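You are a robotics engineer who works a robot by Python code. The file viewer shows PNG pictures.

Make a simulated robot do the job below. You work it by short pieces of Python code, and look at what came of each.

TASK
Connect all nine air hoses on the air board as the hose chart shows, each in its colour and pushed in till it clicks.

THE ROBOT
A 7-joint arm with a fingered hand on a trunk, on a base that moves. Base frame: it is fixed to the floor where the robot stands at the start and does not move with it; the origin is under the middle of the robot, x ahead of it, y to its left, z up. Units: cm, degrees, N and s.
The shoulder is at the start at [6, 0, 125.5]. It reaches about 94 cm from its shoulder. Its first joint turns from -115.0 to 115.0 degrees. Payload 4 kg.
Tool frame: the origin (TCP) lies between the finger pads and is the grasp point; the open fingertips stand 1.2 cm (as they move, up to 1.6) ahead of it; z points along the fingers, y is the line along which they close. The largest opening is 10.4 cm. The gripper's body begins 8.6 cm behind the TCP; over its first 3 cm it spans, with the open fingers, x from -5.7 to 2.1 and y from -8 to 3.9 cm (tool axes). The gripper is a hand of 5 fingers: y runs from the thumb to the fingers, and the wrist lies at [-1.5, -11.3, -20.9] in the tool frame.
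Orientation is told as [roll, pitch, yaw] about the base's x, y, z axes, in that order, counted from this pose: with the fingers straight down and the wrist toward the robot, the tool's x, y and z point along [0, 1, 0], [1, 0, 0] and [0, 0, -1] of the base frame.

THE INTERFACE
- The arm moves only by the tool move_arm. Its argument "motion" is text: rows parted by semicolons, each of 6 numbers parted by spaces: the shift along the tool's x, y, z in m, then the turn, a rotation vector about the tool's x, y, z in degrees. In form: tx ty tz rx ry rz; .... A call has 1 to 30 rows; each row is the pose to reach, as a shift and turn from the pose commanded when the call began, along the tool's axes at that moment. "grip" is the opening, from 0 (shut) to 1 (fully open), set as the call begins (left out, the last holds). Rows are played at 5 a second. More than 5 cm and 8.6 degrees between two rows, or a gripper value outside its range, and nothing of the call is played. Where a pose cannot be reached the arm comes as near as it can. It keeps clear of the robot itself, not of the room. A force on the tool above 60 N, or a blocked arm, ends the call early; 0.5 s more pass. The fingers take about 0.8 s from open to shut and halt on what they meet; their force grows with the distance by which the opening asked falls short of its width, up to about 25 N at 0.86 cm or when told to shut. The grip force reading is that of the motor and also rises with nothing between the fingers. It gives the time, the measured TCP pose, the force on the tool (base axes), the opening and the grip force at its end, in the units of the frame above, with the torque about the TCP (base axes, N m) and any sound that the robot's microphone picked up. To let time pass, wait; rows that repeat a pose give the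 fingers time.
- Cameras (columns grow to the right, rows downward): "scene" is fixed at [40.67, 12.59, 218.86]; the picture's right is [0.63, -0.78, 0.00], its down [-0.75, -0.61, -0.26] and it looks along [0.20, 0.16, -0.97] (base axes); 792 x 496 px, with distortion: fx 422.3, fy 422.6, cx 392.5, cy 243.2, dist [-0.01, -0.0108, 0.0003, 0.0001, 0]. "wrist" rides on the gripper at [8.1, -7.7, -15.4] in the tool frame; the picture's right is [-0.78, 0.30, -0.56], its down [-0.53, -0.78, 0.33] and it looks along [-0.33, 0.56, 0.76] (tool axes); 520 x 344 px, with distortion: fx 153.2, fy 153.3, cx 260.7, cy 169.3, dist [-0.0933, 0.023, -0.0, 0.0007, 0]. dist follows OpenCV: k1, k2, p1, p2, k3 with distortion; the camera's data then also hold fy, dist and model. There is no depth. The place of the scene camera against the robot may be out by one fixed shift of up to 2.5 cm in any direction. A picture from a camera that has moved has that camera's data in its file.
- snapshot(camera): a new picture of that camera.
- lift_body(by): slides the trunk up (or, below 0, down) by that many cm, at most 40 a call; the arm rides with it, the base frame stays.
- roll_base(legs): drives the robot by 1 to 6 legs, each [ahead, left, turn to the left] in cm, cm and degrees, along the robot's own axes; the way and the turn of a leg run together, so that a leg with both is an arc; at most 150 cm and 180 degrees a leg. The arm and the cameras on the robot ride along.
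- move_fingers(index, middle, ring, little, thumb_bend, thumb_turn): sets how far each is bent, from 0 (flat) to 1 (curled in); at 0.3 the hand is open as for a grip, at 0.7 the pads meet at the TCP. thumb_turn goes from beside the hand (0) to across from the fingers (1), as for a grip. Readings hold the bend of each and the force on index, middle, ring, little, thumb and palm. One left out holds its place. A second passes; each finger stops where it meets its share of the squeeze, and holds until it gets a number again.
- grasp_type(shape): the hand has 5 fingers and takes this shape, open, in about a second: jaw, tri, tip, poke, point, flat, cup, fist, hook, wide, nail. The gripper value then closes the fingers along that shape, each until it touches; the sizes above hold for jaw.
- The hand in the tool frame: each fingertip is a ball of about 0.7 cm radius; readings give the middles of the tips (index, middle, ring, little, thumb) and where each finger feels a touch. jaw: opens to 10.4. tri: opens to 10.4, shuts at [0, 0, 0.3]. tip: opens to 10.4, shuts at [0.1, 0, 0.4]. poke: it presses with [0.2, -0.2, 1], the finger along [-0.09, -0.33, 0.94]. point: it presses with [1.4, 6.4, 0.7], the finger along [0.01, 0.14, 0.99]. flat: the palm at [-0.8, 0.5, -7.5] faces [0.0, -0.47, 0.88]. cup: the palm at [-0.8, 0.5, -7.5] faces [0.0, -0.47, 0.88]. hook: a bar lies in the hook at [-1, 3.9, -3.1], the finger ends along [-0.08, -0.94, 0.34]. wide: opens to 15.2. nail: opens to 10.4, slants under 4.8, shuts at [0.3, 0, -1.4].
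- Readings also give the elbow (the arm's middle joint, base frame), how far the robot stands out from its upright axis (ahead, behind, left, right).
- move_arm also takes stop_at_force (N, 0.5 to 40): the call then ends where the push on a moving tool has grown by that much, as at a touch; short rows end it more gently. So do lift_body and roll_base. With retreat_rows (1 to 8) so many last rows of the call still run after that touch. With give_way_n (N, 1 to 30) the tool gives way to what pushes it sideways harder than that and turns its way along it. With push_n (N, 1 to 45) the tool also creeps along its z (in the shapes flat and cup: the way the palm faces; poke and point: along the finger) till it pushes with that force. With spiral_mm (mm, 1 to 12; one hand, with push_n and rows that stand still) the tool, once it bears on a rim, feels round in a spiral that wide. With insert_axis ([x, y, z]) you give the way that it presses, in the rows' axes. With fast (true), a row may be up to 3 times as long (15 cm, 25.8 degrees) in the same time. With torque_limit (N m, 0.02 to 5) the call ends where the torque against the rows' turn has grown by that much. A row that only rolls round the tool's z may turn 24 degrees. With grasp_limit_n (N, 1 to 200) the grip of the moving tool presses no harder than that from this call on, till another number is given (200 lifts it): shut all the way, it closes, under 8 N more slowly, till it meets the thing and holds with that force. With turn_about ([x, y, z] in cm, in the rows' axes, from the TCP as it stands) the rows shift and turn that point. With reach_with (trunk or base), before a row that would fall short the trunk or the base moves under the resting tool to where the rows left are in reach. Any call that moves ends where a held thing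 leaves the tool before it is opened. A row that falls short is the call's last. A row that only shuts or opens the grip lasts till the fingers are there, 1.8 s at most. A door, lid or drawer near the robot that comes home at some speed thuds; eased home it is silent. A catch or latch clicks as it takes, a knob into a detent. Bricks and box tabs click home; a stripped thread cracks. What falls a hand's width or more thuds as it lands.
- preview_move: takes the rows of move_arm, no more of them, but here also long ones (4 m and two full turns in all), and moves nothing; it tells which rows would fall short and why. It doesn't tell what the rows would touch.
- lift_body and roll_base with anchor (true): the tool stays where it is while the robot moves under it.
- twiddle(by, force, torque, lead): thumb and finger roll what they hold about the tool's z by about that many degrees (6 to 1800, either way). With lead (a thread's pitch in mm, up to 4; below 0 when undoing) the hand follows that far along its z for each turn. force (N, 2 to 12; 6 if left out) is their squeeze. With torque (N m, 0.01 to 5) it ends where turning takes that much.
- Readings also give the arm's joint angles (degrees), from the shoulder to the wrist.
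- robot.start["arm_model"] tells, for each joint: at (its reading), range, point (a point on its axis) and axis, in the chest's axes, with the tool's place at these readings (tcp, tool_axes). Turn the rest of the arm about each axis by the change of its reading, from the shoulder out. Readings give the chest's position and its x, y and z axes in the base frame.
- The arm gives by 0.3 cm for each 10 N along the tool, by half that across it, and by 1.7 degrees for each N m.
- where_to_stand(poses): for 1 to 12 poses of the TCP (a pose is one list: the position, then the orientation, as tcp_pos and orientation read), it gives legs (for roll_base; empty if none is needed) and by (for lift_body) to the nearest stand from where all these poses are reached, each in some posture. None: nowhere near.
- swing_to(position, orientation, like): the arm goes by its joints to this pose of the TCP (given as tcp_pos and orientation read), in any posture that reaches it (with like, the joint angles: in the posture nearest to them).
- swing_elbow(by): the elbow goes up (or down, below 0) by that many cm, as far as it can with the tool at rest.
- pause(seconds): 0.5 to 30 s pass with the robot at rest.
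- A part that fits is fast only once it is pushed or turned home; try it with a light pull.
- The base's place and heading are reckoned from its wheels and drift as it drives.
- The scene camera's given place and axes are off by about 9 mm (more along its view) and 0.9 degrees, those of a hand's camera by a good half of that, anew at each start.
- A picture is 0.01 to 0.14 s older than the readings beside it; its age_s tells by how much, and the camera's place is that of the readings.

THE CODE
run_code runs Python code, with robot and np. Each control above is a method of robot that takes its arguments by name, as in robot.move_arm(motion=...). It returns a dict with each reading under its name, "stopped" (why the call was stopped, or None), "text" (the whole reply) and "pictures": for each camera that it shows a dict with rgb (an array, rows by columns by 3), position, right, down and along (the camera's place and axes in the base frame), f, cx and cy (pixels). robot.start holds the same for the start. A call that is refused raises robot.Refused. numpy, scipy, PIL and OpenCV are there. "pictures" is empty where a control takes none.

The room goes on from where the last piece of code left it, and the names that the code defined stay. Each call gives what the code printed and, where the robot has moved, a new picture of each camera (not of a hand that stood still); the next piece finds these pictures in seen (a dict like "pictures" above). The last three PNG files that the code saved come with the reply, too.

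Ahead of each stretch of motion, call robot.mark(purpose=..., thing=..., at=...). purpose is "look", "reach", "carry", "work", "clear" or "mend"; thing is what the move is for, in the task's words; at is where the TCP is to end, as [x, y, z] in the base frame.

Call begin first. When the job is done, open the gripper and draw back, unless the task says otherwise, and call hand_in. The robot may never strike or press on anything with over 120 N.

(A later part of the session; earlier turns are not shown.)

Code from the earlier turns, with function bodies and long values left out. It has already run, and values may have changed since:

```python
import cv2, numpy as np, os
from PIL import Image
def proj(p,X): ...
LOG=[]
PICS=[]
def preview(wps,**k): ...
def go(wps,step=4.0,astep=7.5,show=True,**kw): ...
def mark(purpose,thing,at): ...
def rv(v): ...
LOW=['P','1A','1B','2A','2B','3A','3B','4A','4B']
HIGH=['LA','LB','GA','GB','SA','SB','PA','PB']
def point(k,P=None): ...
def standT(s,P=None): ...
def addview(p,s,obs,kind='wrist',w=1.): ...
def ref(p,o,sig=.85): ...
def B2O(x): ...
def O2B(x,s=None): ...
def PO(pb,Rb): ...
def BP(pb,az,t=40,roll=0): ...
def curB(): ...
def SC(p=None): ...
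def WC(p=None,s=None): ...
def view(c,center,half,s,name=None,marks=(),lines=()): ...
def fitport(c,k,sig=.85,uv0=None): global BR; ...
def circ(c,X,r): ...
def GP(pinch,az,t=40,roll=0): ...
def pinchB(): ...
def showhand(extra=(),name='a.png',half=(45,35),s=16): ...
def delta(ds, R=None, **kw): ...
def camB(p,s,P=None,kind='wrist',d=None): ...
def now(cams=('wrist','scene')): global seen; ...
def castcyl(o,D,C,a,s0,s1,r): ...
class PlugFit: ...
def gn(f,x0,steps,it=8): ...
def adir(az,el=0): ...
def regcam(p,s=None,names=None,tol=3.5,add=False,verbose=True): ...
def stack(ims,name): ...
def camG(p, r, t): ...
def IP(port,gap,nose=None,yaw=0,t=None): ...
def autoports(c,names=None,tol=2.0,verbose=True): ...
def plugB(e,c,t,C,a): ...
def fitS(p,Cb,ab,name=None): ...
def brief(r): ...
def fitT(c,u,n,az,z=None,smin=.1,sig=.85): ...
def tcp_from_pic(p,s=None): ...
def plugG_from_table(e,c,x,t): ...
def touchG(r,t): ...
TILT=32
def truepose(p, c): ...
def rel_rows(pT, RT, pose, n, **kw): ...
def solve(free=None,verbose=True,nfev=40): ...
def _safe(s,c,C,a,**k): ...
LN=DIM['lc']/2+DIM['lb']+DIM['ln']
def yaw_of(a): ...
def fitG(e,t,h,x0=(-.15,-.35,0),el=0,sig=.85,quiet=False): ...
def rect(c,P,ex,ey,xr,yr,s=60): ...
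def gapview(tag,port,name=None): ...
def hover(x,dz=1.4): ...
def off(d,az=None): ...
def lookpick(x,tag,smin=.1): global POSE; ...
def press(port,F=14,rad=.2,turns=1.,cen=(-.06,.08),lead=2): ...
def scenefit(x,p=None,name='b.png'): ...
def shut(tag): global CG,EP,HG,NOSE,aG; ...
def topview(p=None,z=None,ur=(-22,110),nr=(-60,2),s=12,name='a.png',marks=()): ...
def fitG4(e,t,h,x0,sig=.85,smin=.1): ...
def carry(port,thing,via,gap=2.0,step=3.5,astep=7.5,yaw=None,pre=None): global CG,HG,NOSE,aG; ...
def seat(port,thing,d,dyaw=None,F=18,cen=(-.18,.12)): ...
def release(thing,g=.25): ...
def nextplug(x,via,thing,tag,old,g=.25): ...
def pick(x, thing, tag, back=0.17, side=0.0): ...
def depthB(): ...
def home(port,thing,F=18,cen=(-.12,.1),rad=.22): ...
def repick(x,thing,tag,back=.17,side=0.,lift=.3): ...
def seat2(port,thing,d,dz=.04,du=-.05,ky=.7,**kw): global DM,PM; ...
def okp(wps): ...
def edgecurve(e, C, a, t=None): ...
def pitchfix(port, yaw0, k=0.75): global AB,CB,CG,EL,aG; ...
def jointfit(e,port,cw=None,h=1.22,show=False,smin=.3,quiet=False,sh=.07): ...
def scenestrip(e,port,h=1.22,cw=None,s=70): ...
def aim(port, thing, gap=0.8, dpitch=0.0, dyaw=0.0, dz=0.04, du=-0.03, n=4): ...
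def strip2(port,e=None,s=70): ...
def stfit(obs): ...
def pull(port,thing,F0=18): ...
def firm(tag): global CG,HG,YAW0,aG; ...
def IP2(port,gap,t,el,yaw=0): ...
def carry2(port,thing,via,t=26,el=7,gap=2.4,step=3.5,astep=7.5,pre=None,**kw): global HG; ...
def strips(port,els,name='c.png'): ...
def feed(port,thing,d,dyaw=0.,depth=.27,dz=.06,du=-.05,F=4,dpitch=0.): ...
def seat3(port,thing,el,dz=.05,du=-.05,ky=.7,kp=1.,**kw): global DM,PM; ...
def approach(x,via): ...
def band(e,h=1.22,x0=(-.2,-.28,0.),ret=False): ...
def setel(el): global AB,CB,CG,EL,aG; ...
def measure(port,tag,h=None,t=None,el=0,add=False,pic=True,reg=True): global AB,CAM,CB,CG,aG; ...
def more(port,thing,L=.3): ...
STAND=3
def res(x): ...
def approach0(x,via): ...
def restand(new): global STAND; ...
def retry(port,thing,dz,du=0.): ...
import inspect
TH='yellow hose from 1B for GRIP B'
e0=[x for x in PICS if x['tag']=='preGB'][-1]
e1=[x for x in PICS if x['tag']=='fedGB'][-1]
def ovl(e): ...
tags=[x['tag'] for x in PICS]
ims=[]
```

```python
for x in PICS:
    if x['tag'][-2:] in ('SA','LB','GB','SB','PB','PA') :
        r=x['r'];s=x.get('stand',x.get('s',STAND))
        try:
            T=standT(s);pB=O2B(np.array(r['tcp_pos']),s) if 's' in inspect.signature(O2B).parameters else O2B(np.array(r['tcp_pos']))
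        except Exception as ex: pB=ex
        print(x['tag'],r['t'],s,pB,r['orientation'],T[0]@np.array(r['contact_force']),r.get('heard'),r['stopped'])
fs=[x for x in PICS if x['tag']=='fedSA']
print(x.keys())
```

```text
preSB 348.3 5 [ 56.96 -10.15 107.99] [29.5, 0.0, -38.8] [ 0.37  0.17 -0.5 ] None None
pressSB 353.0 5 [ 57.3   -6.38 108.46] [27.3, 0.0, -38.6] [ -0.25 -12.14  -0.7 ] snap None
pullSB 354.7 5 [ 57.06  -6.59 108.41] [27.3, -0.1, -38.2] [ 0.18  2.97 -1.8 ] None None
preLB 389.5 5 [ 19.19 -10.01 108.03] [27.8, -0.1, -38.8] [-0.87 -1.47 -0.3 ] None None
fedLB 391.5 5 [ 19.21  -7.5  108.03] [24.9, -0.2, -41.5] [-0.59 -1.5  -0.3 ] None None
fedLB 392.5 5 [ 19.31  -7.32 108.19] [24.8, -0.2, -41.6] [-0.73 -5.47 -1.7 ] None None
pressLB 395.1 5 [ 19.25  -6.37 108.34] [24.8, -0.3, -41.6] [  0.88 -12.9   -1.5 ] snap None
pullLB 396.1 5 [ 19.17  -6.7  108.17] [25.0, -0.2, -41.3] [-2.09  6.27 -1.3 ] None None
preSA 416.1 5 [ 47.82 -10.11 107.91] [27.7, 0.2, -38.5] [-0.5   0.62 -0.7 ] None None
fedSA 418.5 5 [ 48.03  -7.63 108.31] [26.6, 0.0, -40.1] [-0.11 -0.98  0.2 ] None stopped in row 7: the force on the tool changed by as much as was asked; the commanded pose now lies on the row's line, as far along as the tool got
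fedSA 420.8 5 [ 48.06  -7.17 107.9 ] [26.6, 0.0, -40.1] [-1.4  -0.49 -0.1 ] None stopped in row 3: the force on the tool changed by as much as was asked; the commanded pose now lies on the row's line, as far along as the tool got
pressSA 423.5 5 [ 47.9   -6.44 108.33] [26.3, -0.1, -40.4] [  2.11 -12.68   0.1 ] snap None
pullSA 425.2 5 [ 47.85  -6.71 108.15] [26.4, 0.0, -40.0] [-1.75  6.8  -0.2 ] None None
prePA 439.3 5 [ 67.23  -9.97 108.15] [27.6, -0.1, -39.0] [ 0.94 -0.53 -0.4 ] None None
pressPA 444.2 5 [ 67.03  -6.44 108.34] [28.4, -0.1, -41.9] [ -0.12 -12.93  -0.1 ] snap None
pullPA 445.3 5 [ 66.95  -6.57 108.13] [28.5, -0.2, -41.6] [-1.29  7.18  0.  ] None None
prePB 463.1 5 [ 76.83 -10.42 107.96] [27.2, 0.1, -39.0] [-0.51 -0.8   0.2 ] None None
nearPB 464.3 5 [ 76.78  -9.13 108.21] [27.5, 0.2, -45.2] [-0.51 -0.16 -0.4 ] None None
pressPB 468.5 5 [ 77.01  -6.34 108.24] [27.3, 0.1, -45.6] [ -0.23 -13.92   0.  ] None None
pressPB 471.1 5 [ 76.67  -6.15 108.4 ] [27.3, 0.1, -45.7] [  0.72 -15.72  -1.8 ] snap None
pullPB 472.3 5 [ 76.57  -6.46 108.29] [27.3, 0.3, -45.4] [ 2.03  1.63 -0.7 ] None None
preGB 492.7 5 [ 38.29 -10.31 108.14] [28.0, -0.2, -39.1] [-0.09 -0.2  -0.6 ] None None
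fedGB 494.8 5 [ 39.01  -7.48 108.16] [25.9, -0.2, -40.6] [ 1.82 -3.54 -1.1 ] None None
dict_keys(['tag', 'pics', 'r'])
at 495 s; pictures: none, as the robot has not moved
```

```python
def gv(e,port,lab):
    P=point(port);c=WC(e['pics']['wrist']);ey=np.cross([0,-1,0],c['position']-P);ey/=np.linalg.norm(ey);ey*=np.sign(ey[0]);out=[]
    for cc,ee in ((c,ey),(SC(e['pics']['scene']),np.array([1.,0,0]))):
        im=rect(cc,P,np.array([0,-1.,0]),ee,(-1.5,4),(-1.6,1.6),100).copy()
        for g in (0,.5,1,1.5,2.,2.5): cv2.line(im,(int((g+1.5)*100),0),(int((g+1.5)*100),18),(0,255,0),1)
        cv2.circle(im,(150,160),3,(255,0,255),1)
        out.append(im)
    im=np.hstack(out);cv2.putText(im,lab,(3,310),0,.6,(255,255,0),1);return im
ims=[gv(x,x['tag'][-2:],x['tag']+' %g'%x['r']['t']) for x in PICS if x['tag'] in('fedSA','fedLB','fedGB','pullSA')]
stack(ims,'a.png')
for r in LOG:
    if 416<r['t']<424 or r['t']>492: print(r['t'],O2B(np.array(r['tcp_pos'])),standT(STAND)[0]@np.array(r['contact_force']),r['touch'][0],r['touch'][4],r['finger forces'][0],r['stopped'])
```

```text
416.1 [ 47.82 -10.11 107.91] [-0.5   0.62 -0.7 ] [0.52, 0.46, -1.33] [0.42, -0.85, -1.35] 11.1 None
418.5 [ 48.03  -7.63 108.31] [-0.11 -0.98  0.2 ] [0.42, 0.49, -1.35] [0.42, -0.81, -1.27] 15.3 stopped in row 7: the force on the tool changed by as much as was asked; the commanded pose now lies on the row's line, as far along as the tool got
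419.1 [ 48.    -7.69 108.12] [0.2  0.55 0.  ] [0.44, 0.54, -1.24] [0.41, -0.8, -1.44] 10.4 None
420.8 [ 48.06  -7.17 107.9 ] [-1.4  -0.49 -0.1 ] [0.38, 0.46, -1.06] [0.61, -0.81, -1.12] 21.3 stopped in row 3: the force on the tool changed by as much as was asked; the commanded pose now lies on the row's line, as far along as the tool got
423.5 [ 47.9   -6.44 108.33] [  2.11 -12.68   0.1 ] [0.34, 0.51, -1.14] [0.27, -0.87, -1.2] 24.6 None
492.7 [ 38.29 -10.31 108.14] [-0.09 -0.2  -0.6 ] [0.53, 0.54, -1.16] [0.34, -0.79, -1.31] 11.3 None
494.8 [ 39.01  -7.48 108.16] [ 1.82 -3.54 -1.1 ] [0.7, 0.45, -0.94] [0.58, -0.85, -1.09] 14.7 None
at 495 s; pictures: a.png
```

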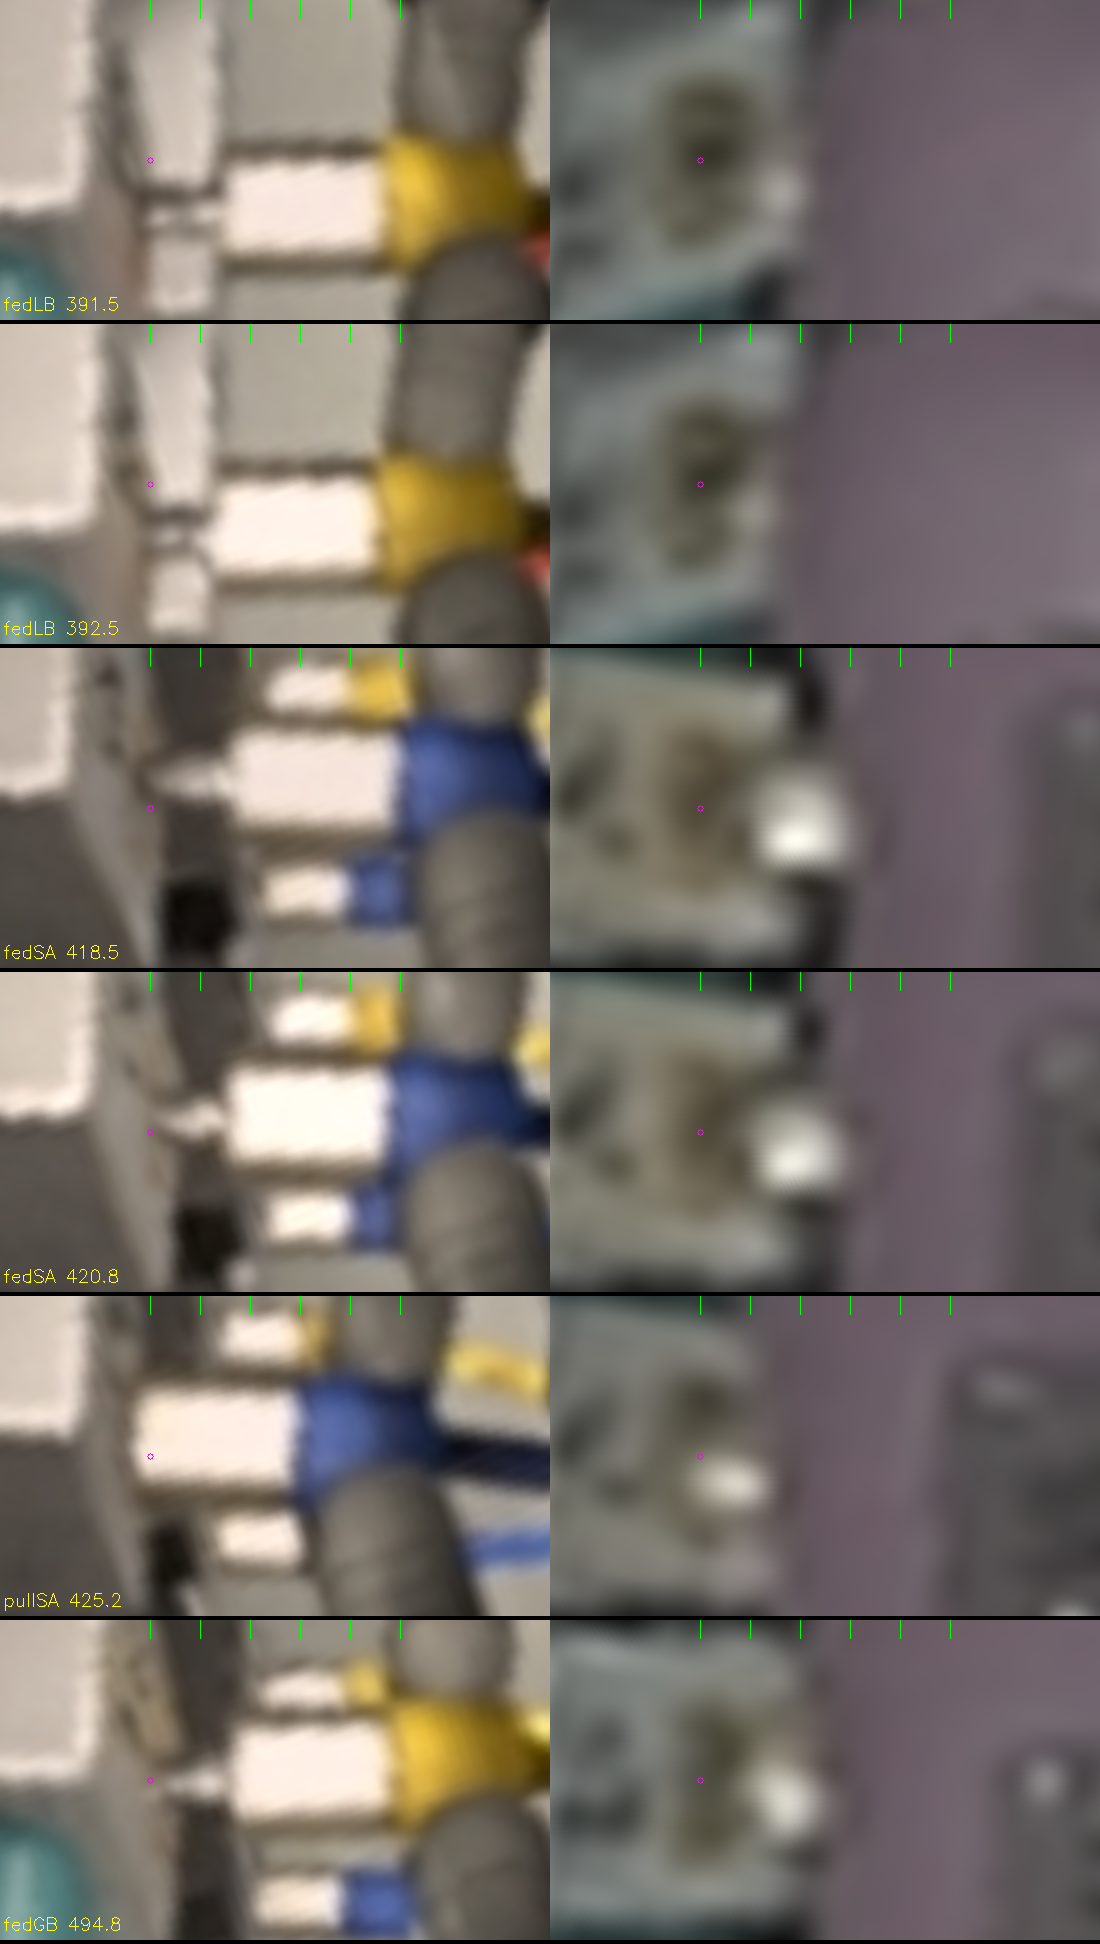

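```python
for k in HIGH: print(k,point(k))
CAM=WC(PICS[-1]['pics']['wrist'])
for el in (3,6.5,10): setel(el);print('   band B',CB,'port-nose',point('GB')-(CB+LN*AB))
setel(6.5)
r=robot.snapshot(camera='wrist');print(r.get('contact_force'))
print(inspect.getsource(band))
```

```text
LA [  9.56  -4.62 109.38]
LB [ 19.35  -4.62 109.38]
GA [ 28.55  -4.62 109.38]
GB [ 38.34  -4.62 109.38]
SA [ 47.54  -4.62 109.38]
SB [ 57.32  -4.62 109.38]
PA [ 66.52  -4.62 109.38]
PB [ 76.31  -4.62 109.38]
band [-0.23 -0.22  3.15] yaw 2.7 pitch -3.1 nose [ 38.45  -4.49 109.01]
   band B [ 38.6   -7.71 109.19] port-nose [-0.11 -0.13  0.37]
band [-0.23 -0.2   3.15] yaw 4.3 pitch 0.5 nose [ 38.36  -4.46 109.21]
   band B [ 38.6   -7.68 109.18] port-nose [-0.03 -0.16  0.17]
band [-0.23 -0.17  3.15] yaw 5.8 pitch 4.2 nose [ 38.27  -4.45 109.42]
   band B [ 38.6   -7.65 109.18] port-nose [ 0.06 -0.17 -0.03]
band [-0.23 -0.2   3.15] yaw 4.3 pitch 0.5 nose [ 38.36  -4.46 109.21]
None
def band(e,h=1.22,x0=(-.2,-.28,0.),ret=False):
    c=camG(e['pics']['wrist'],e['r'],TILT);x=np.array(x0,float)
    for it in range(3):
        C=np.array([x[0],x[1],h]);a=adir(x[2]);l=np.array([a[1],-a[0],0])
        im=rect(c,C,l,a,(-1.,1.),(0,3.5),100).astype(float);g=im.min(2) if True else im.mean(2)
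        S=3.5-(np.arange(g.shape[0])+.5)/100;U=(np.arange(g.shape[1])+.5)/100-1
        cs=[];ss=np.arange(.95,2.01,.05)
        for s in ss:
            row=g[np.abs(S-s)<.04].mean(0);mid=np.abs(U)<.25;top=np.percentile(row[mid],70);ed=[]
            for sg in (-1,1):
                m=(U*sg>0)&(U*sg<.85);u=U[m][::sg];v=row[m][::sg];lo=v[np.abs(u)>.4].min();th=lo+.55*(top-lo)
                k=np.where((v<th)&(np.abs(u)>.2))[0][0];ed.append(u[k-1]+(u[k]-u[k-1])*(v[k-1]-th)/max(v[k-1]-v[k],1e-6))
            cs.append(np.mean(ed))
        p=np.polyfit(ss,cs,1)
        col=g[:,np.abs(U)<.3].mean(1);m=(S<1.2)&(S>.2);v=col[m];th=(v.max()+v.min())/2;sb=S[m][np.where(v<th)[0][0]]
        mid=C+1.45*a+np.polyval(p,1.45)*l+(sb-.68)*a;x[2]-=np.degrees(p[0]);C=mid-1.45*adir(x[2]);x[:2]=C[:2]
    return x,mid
at 495 s; pictures: none, as the robot has not moved
```

```python
ok=home('GB',TH,F=17,cen=(-.33,.14),rad=.17);print(ok)
```

```text
t=497.7 | stopped=None | width=0.63 | grasp_force=24.9 | finger forces=[24.8, 0.0, 0.0, 0.0, 21.0, 0.0] | joint angles=[-10.1, 61.1, 42.4, 45.9, 100.0, -91.6, -38.9] {'touch': [[0.36, 0.58, -1.22], None, None, None, [0.32, -0.79, -1.34]], 'heard': 'snap'}
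   tcpB [ 38.6   -6.52 108.14] F(u,n,z) [  2.25 -11.41  -0.2 ] mean  T [ 0.12  0.02 -0.06]
[0.43, 0.93, -1.32] [0.2, -1.18, -1.58]
t=499.3 | stopped=None | width=0.57 | grasp_force=25.4 | finger forces=[20.8, 0.0, 0.1, 0.0, 20.2, 0.1] | joint angles=[-9.3, 59.8, 42.8, 48.7, 100.2, -91.2, -37.4] {'touch': [[0.5, 0.44, -1.08], None, None, None, [0.49, -0.81, -1.31]]}
   tcpB [ 38.6   -6.76 108.15] F(u,n,z) [-0.3   7.71  0.  ] mean  T [-0.13 -0.04  0.05]
PULL 7.714152202129772
True
at 499 s; pictures: scene, wrist, a.png, c.png
```

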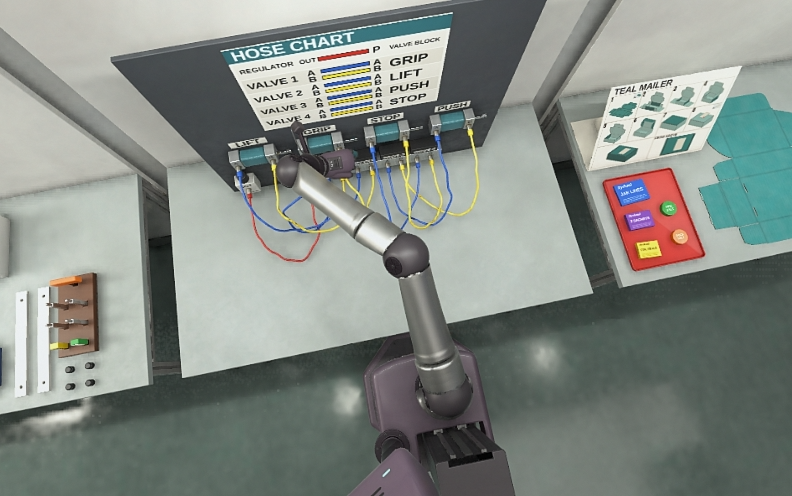

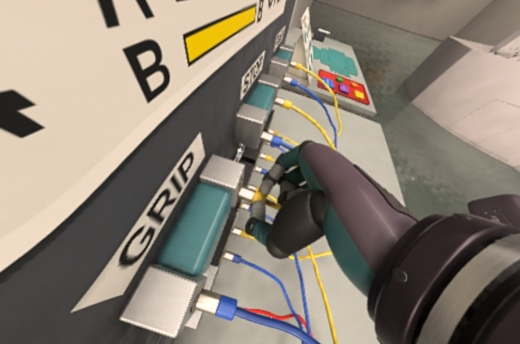

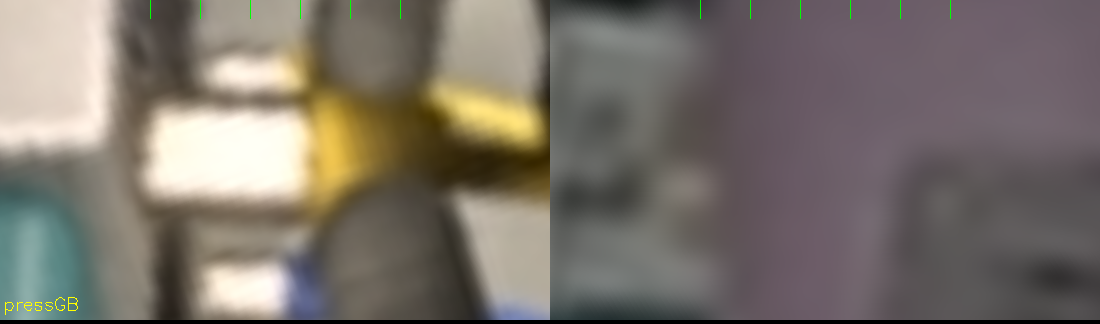

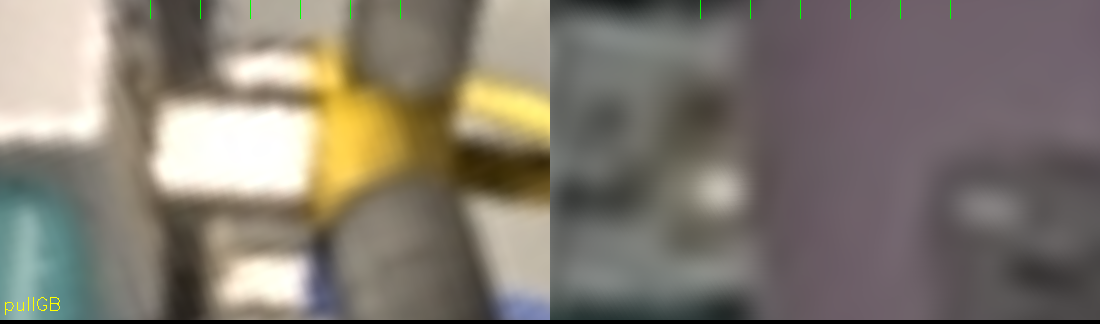

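```python
release(TH,.24)
w1=[off((0,-1.5,2.5)),off((0,-6,5.5))]
END=GP((44,-38,118),-8,TILT)
preview(w1+[END])
mark('clear',TH,END[0])
r=go(w1,show=False)
print(r['stopped'],r['finger forces'],r['contact_force'])
if not r['stopped'] and max(r['finger forces'])<1.5:
    r=go([END],grip=1.0)
now();topview(name='a.png',nr=(-45,12))
```

```text
10 every row is in reach
fingertips at the last pose, as now bent (base frame): [[60.2, 28.5, 118.0], [56.6, 28.4, 120.4], [55.0, 27.3, 120.4], [54.0, 26.4, 120.2], [57.4, 31.4, 118.1]]
   miss [-0.   -0.02 -0.13] 0.35
None [0.1, 0.0, 0.1, 0.1, 0.0, 0.0] [-0.6, 0.4, 0.3]
t=504.0 | stopped=None | width=9.31 | grasp_force=0.0 | finger forces=[0.0, 0.0, 0.1, 0.0, 0.0, 0.1] | joint angles=[13.6, 6.5, 58.1, 111.6, 129.5, -86.1, -13.7] {}
   tcpB [ 44.16 -37.61 117.06] F(u,n,z) [-0.33  0.25 -0.4 ] mean  T [0.   0.04 0.01]
   miss [-0.12 -0.01  0.32] 0.51
at 504 s; pictures: scene, wrist, a.png
```

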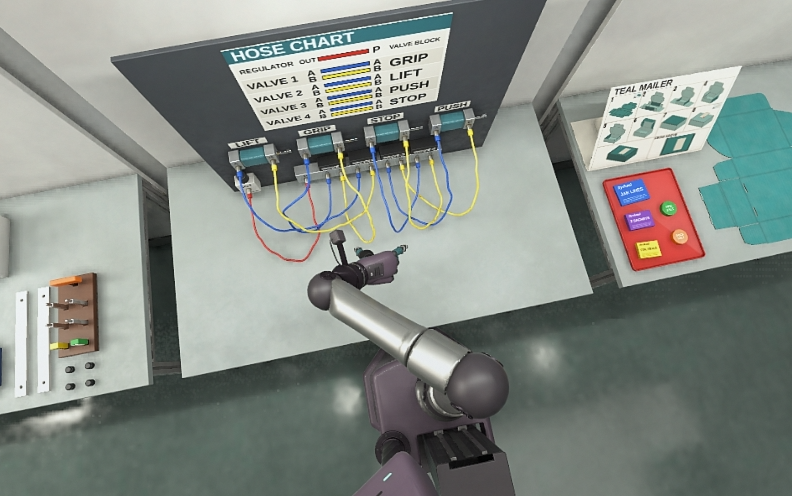

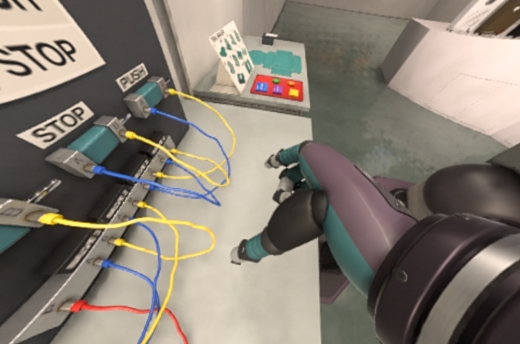

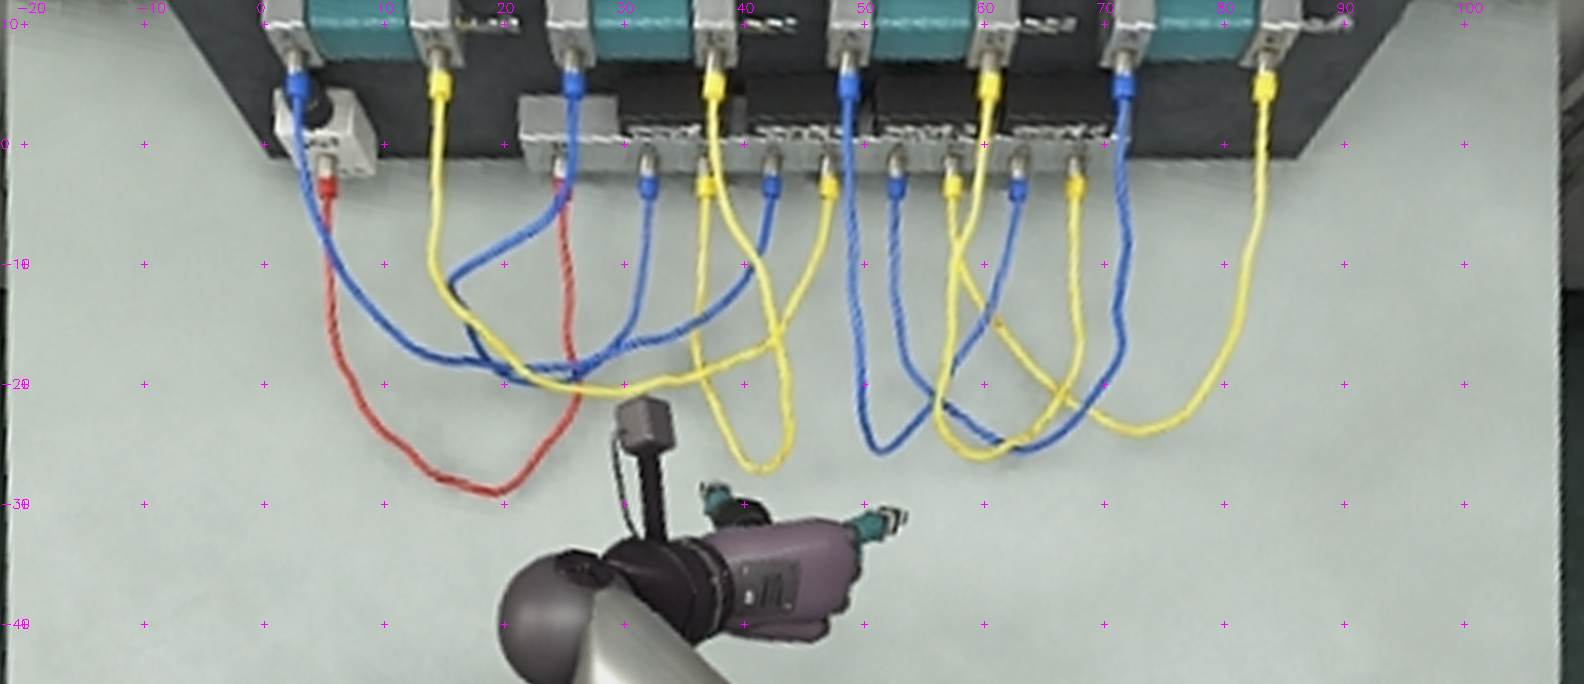

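```python
cs=SC()
im=rect(cs,np.array([0,0,0.]),np.array([1.,0,0]),np.array([0,0,1.]),(-2,90),(100,150),14)
Image.fromarray(im).save('a.png')
rows=[]
for grp in (['OUT','P']+[k for k in LOW if k not in('OUT','P')],list(HIGH)):
    t=[]
    for k in grp:
        P=point(k);s=rect(cs,P,np.array([1.,0,0]),np.array([0,1.,0]),(-1.6,1.6),(-5.5,1.5),45).copy()
        for g in (0,1.58,3.0): cv2.line(s,(0,int((1.5+g)*45)),(14,int((1.5+g)*45)),(0,255,0),1)
        cv2.putText(s,k,(45,14),0,.5,(255,0,255),1);t.append(s)
    rows.append(np.hstack(t))
stack(rows,'b.png')
# earlier close wrist views of the valve labels
print([x['tag'] for x in PICS if x['tag'].startswith('pre')])
ims=[]
for tg in ('pre1A','pre2B','pre3A','pre4B'):
    es=[x for x in PICS if x['tag']==tg]
    if es:
        c=WC(es[-1]['pics']['wrist']);ims.append(cv2.resize(c['rgb'],None,fx=1.5,fy=1.5,interpolation=cv2.INTER_CUBIC))
if len(ims)>=2:
    ims=(ims+ims)[:4];Image.fromarray(np.vstack([np.hstack(ims[:2]),np.hstack(ims[2:])])).save('c.png')
```

```text
['pre4A', 'pre2', 'pre4Ab', 'pre1B', 'press1B', 'press1B', 'pre2B', 'pre2B', 'pre2Bb', 'press2B', 'press2B', 'pre3B', 'press3B', 'pre3A', 'press3A', 'pre2A', 'press2A', 'pre2A', 'press2A', 'pre4B', 'press4B', 'pre1A', 'press1A', 'preOUT', 'preOUT2', 'pressOUT', 'preP', 'pressP', 'preGA', 'pressGA', 'preSB', 'pressSB', 'preLA', 'pressLA', 'preLB', 'pressLB', 'preSA', 'pressSA', 'prePA', 'pressPA', 'prePB', 'pressPB', 'pressPB', 'preGB', 'pressGB']
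at 504 s; pictures: a.png, b.png, c.png
```

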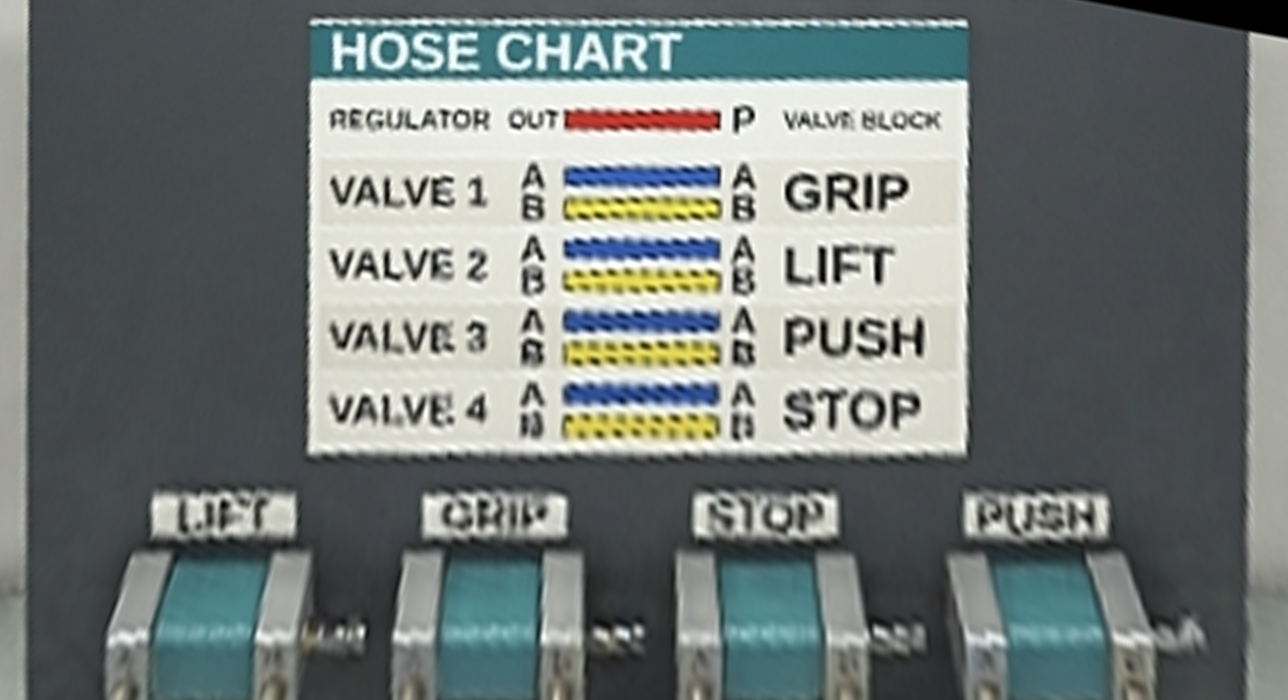

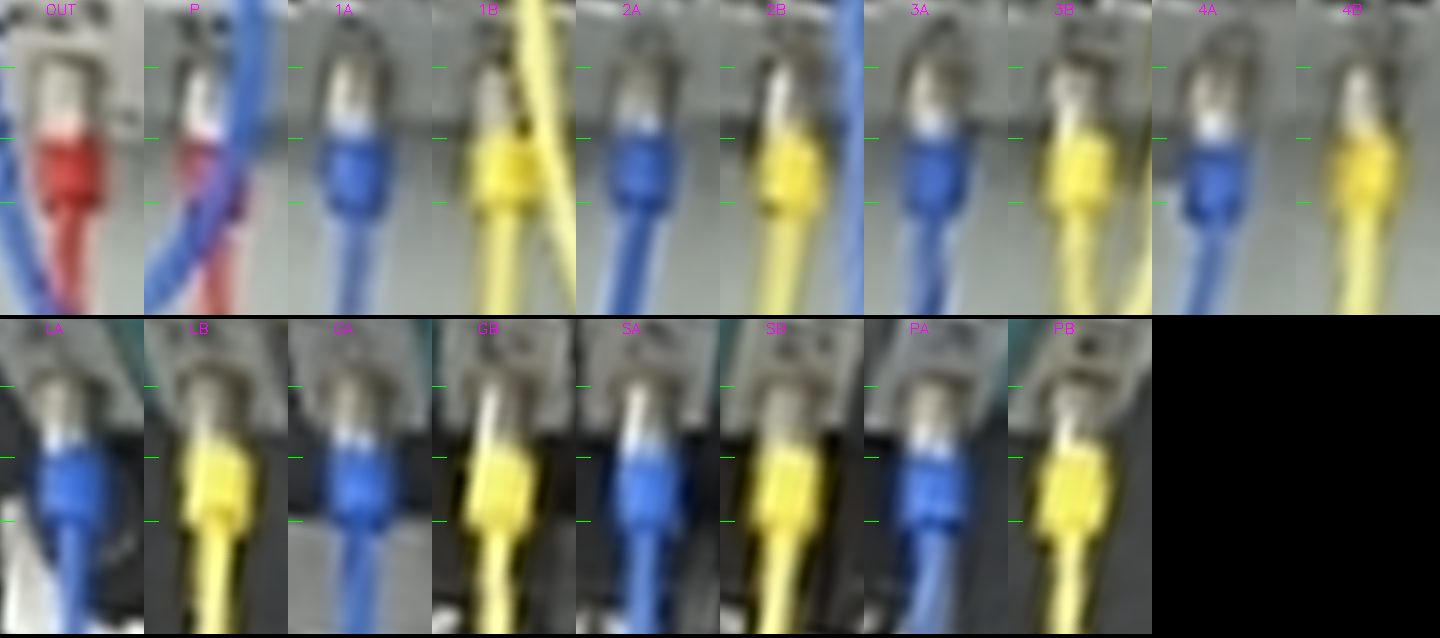

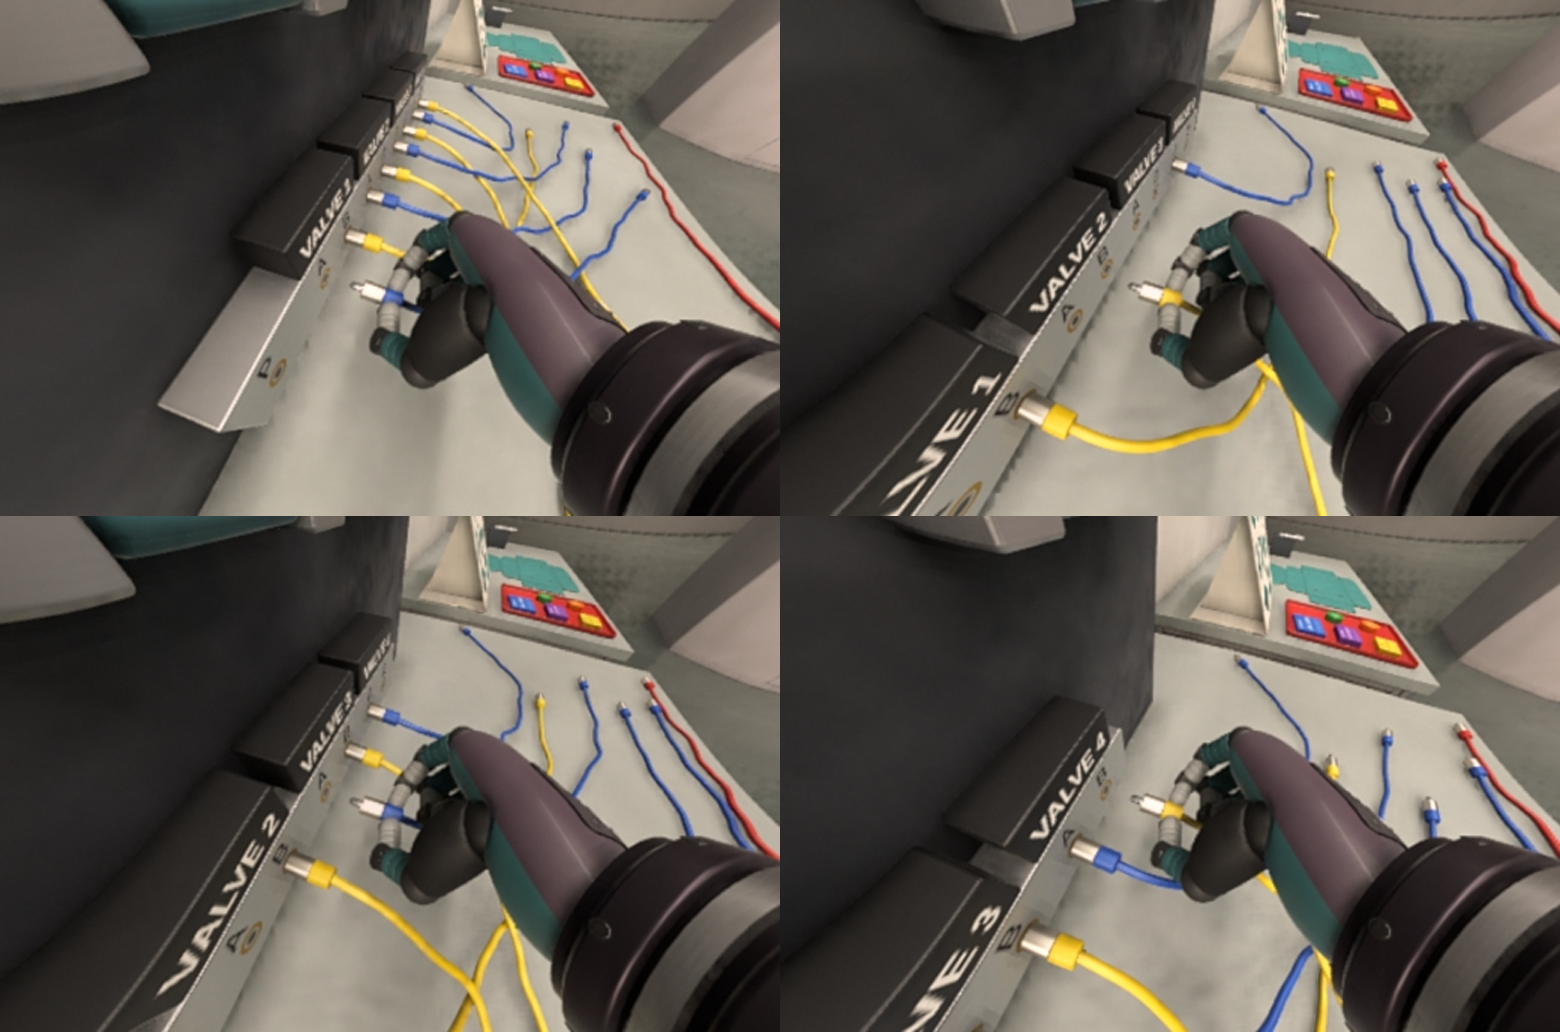

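```python
sn=[(r['t'],r['heard']) for r in LOG if r.get('heard')];print(len(sn),sn)
print([(x['tag'],x['r']['t']) for x in PICS if x['tag'].startswith('pull')])
rows=[]
for tg in ('pre4B','pull4B','prePA','preSB'):
    e=[x for x in PICS if x['tag']==tg][-1]
    best=None
    # find the stand used for that picture
    for s in range(STAND+1):
        try:
            c=WC(e['pics']['wrist'],s);o=autoports(c,None,3.5,False)
            if best is None or len(o)>best[0]: best=(len(o),s)
        except Exception as ex: pass
    s=best[1] if tg in('pre4B','pull4B') else 5
    c=WC(e['pics']['wrist'],s);print(tg,best,s)
    t=[]
    for k in ('3A','3B','4A','4B'):
        P=point(k);ey=np.cross([0,-1,0],c['position']-P);ey/=np.linalg.norm(ey);ey*=np.sign(ey[0])
        im=rect(c,P,np.array([0,-1.,0]),ey,(-1,4),(-1.5,1.5),70).copy()
        for g in (0,1.58,3.): cv2.line(im,(int((g+1)*70),0),(int((g+1)*70),25),(0,255,0),1)
        cv2.putText(im,tg+' '+k,(3,200),0,.5,(255,0,255),1);t.append(im)
    rows.append(np.hstack(t))
stack(rows,'a.png')
```

```text
18 [(97.1, 'snap'), (116.5, 'snap'), (148.4, 'snap'), (166.6, 'snap'), (184.1, 'snap'), (220.4, 'snap'), (240.6, 'snap'), (261.9, 'snap'), (289.5, 'snap'), (310.7, 'snap'), (332.1, 'snap'), (353.0, 'snap'), (375.1, 'snap'), (395.1, 'snap'), (423.5, 'snap'), (444.2, 'snap'), (471.1, 'snap'), (497.7, 'snap')]
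[('pull4A', 93.1), ('pull4Ab', 98.5), ('pull1B', 117.8), ('pull2B', 149.6), ('pull3B', 168.1), ('pull3A', 185.3), ('pull2A', 221.9), ('pull4B', 241.8), ('pull1A', 263.1), ('pullOUT', 290.8), ('pullP', 311.9), ('pullGA', 333.4), ('pullSB', 354.7), ('pullLA', 376.2), ('pullLB', 396.1), ('pullSA', 425.2), ('pullPA', 445.3), ('pullPB', 472.3), ('pullPB2', 473.1), ('pullGB', 499.3)]
pre4B (0, 0) 0
pull4B (0, 0) 0
prePA (0, 0) 5
preSB (0, 0) 5
at 504 s; pictures: a.png
```

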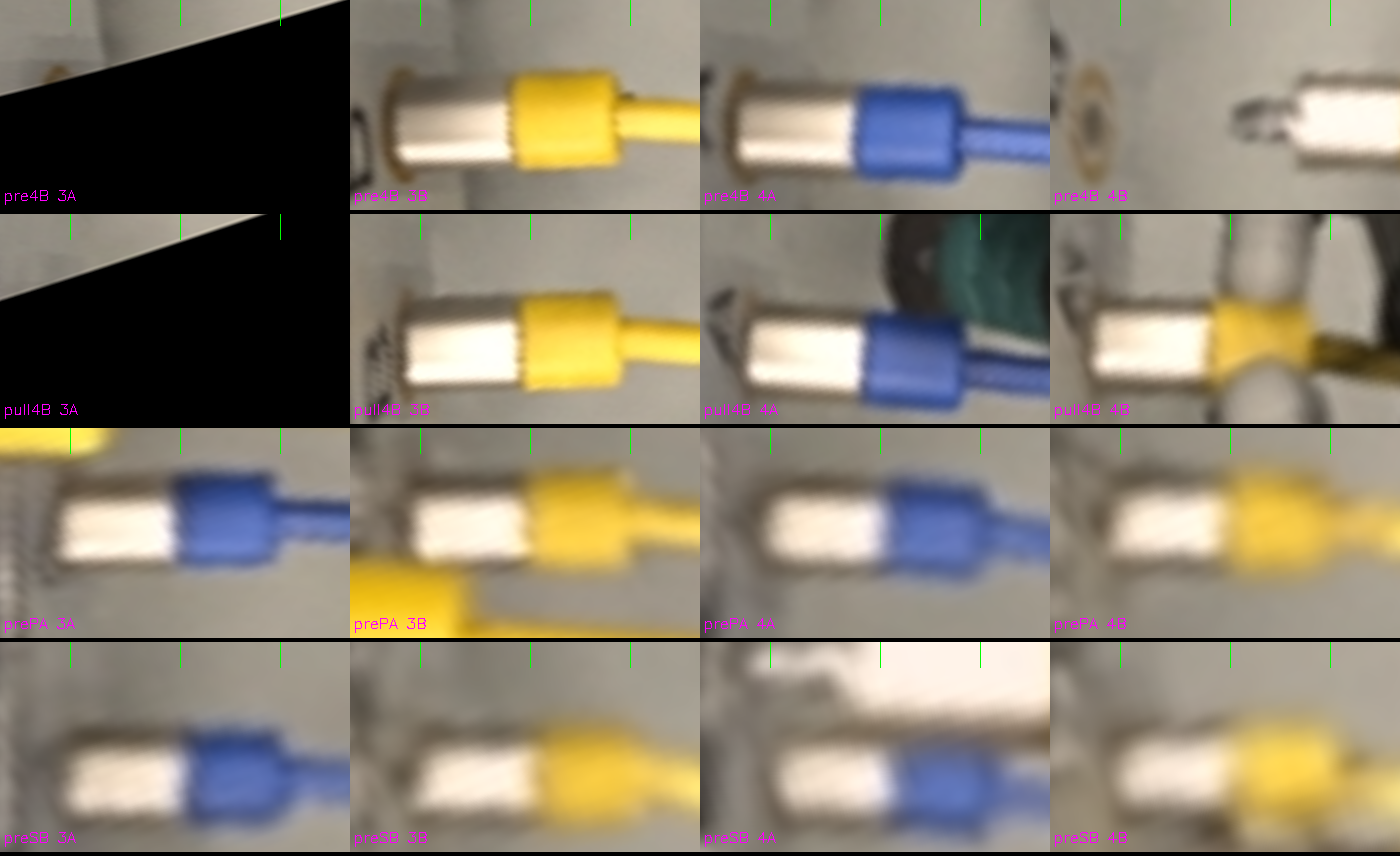

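Request:
hand_in()

```text
Handed in.
```

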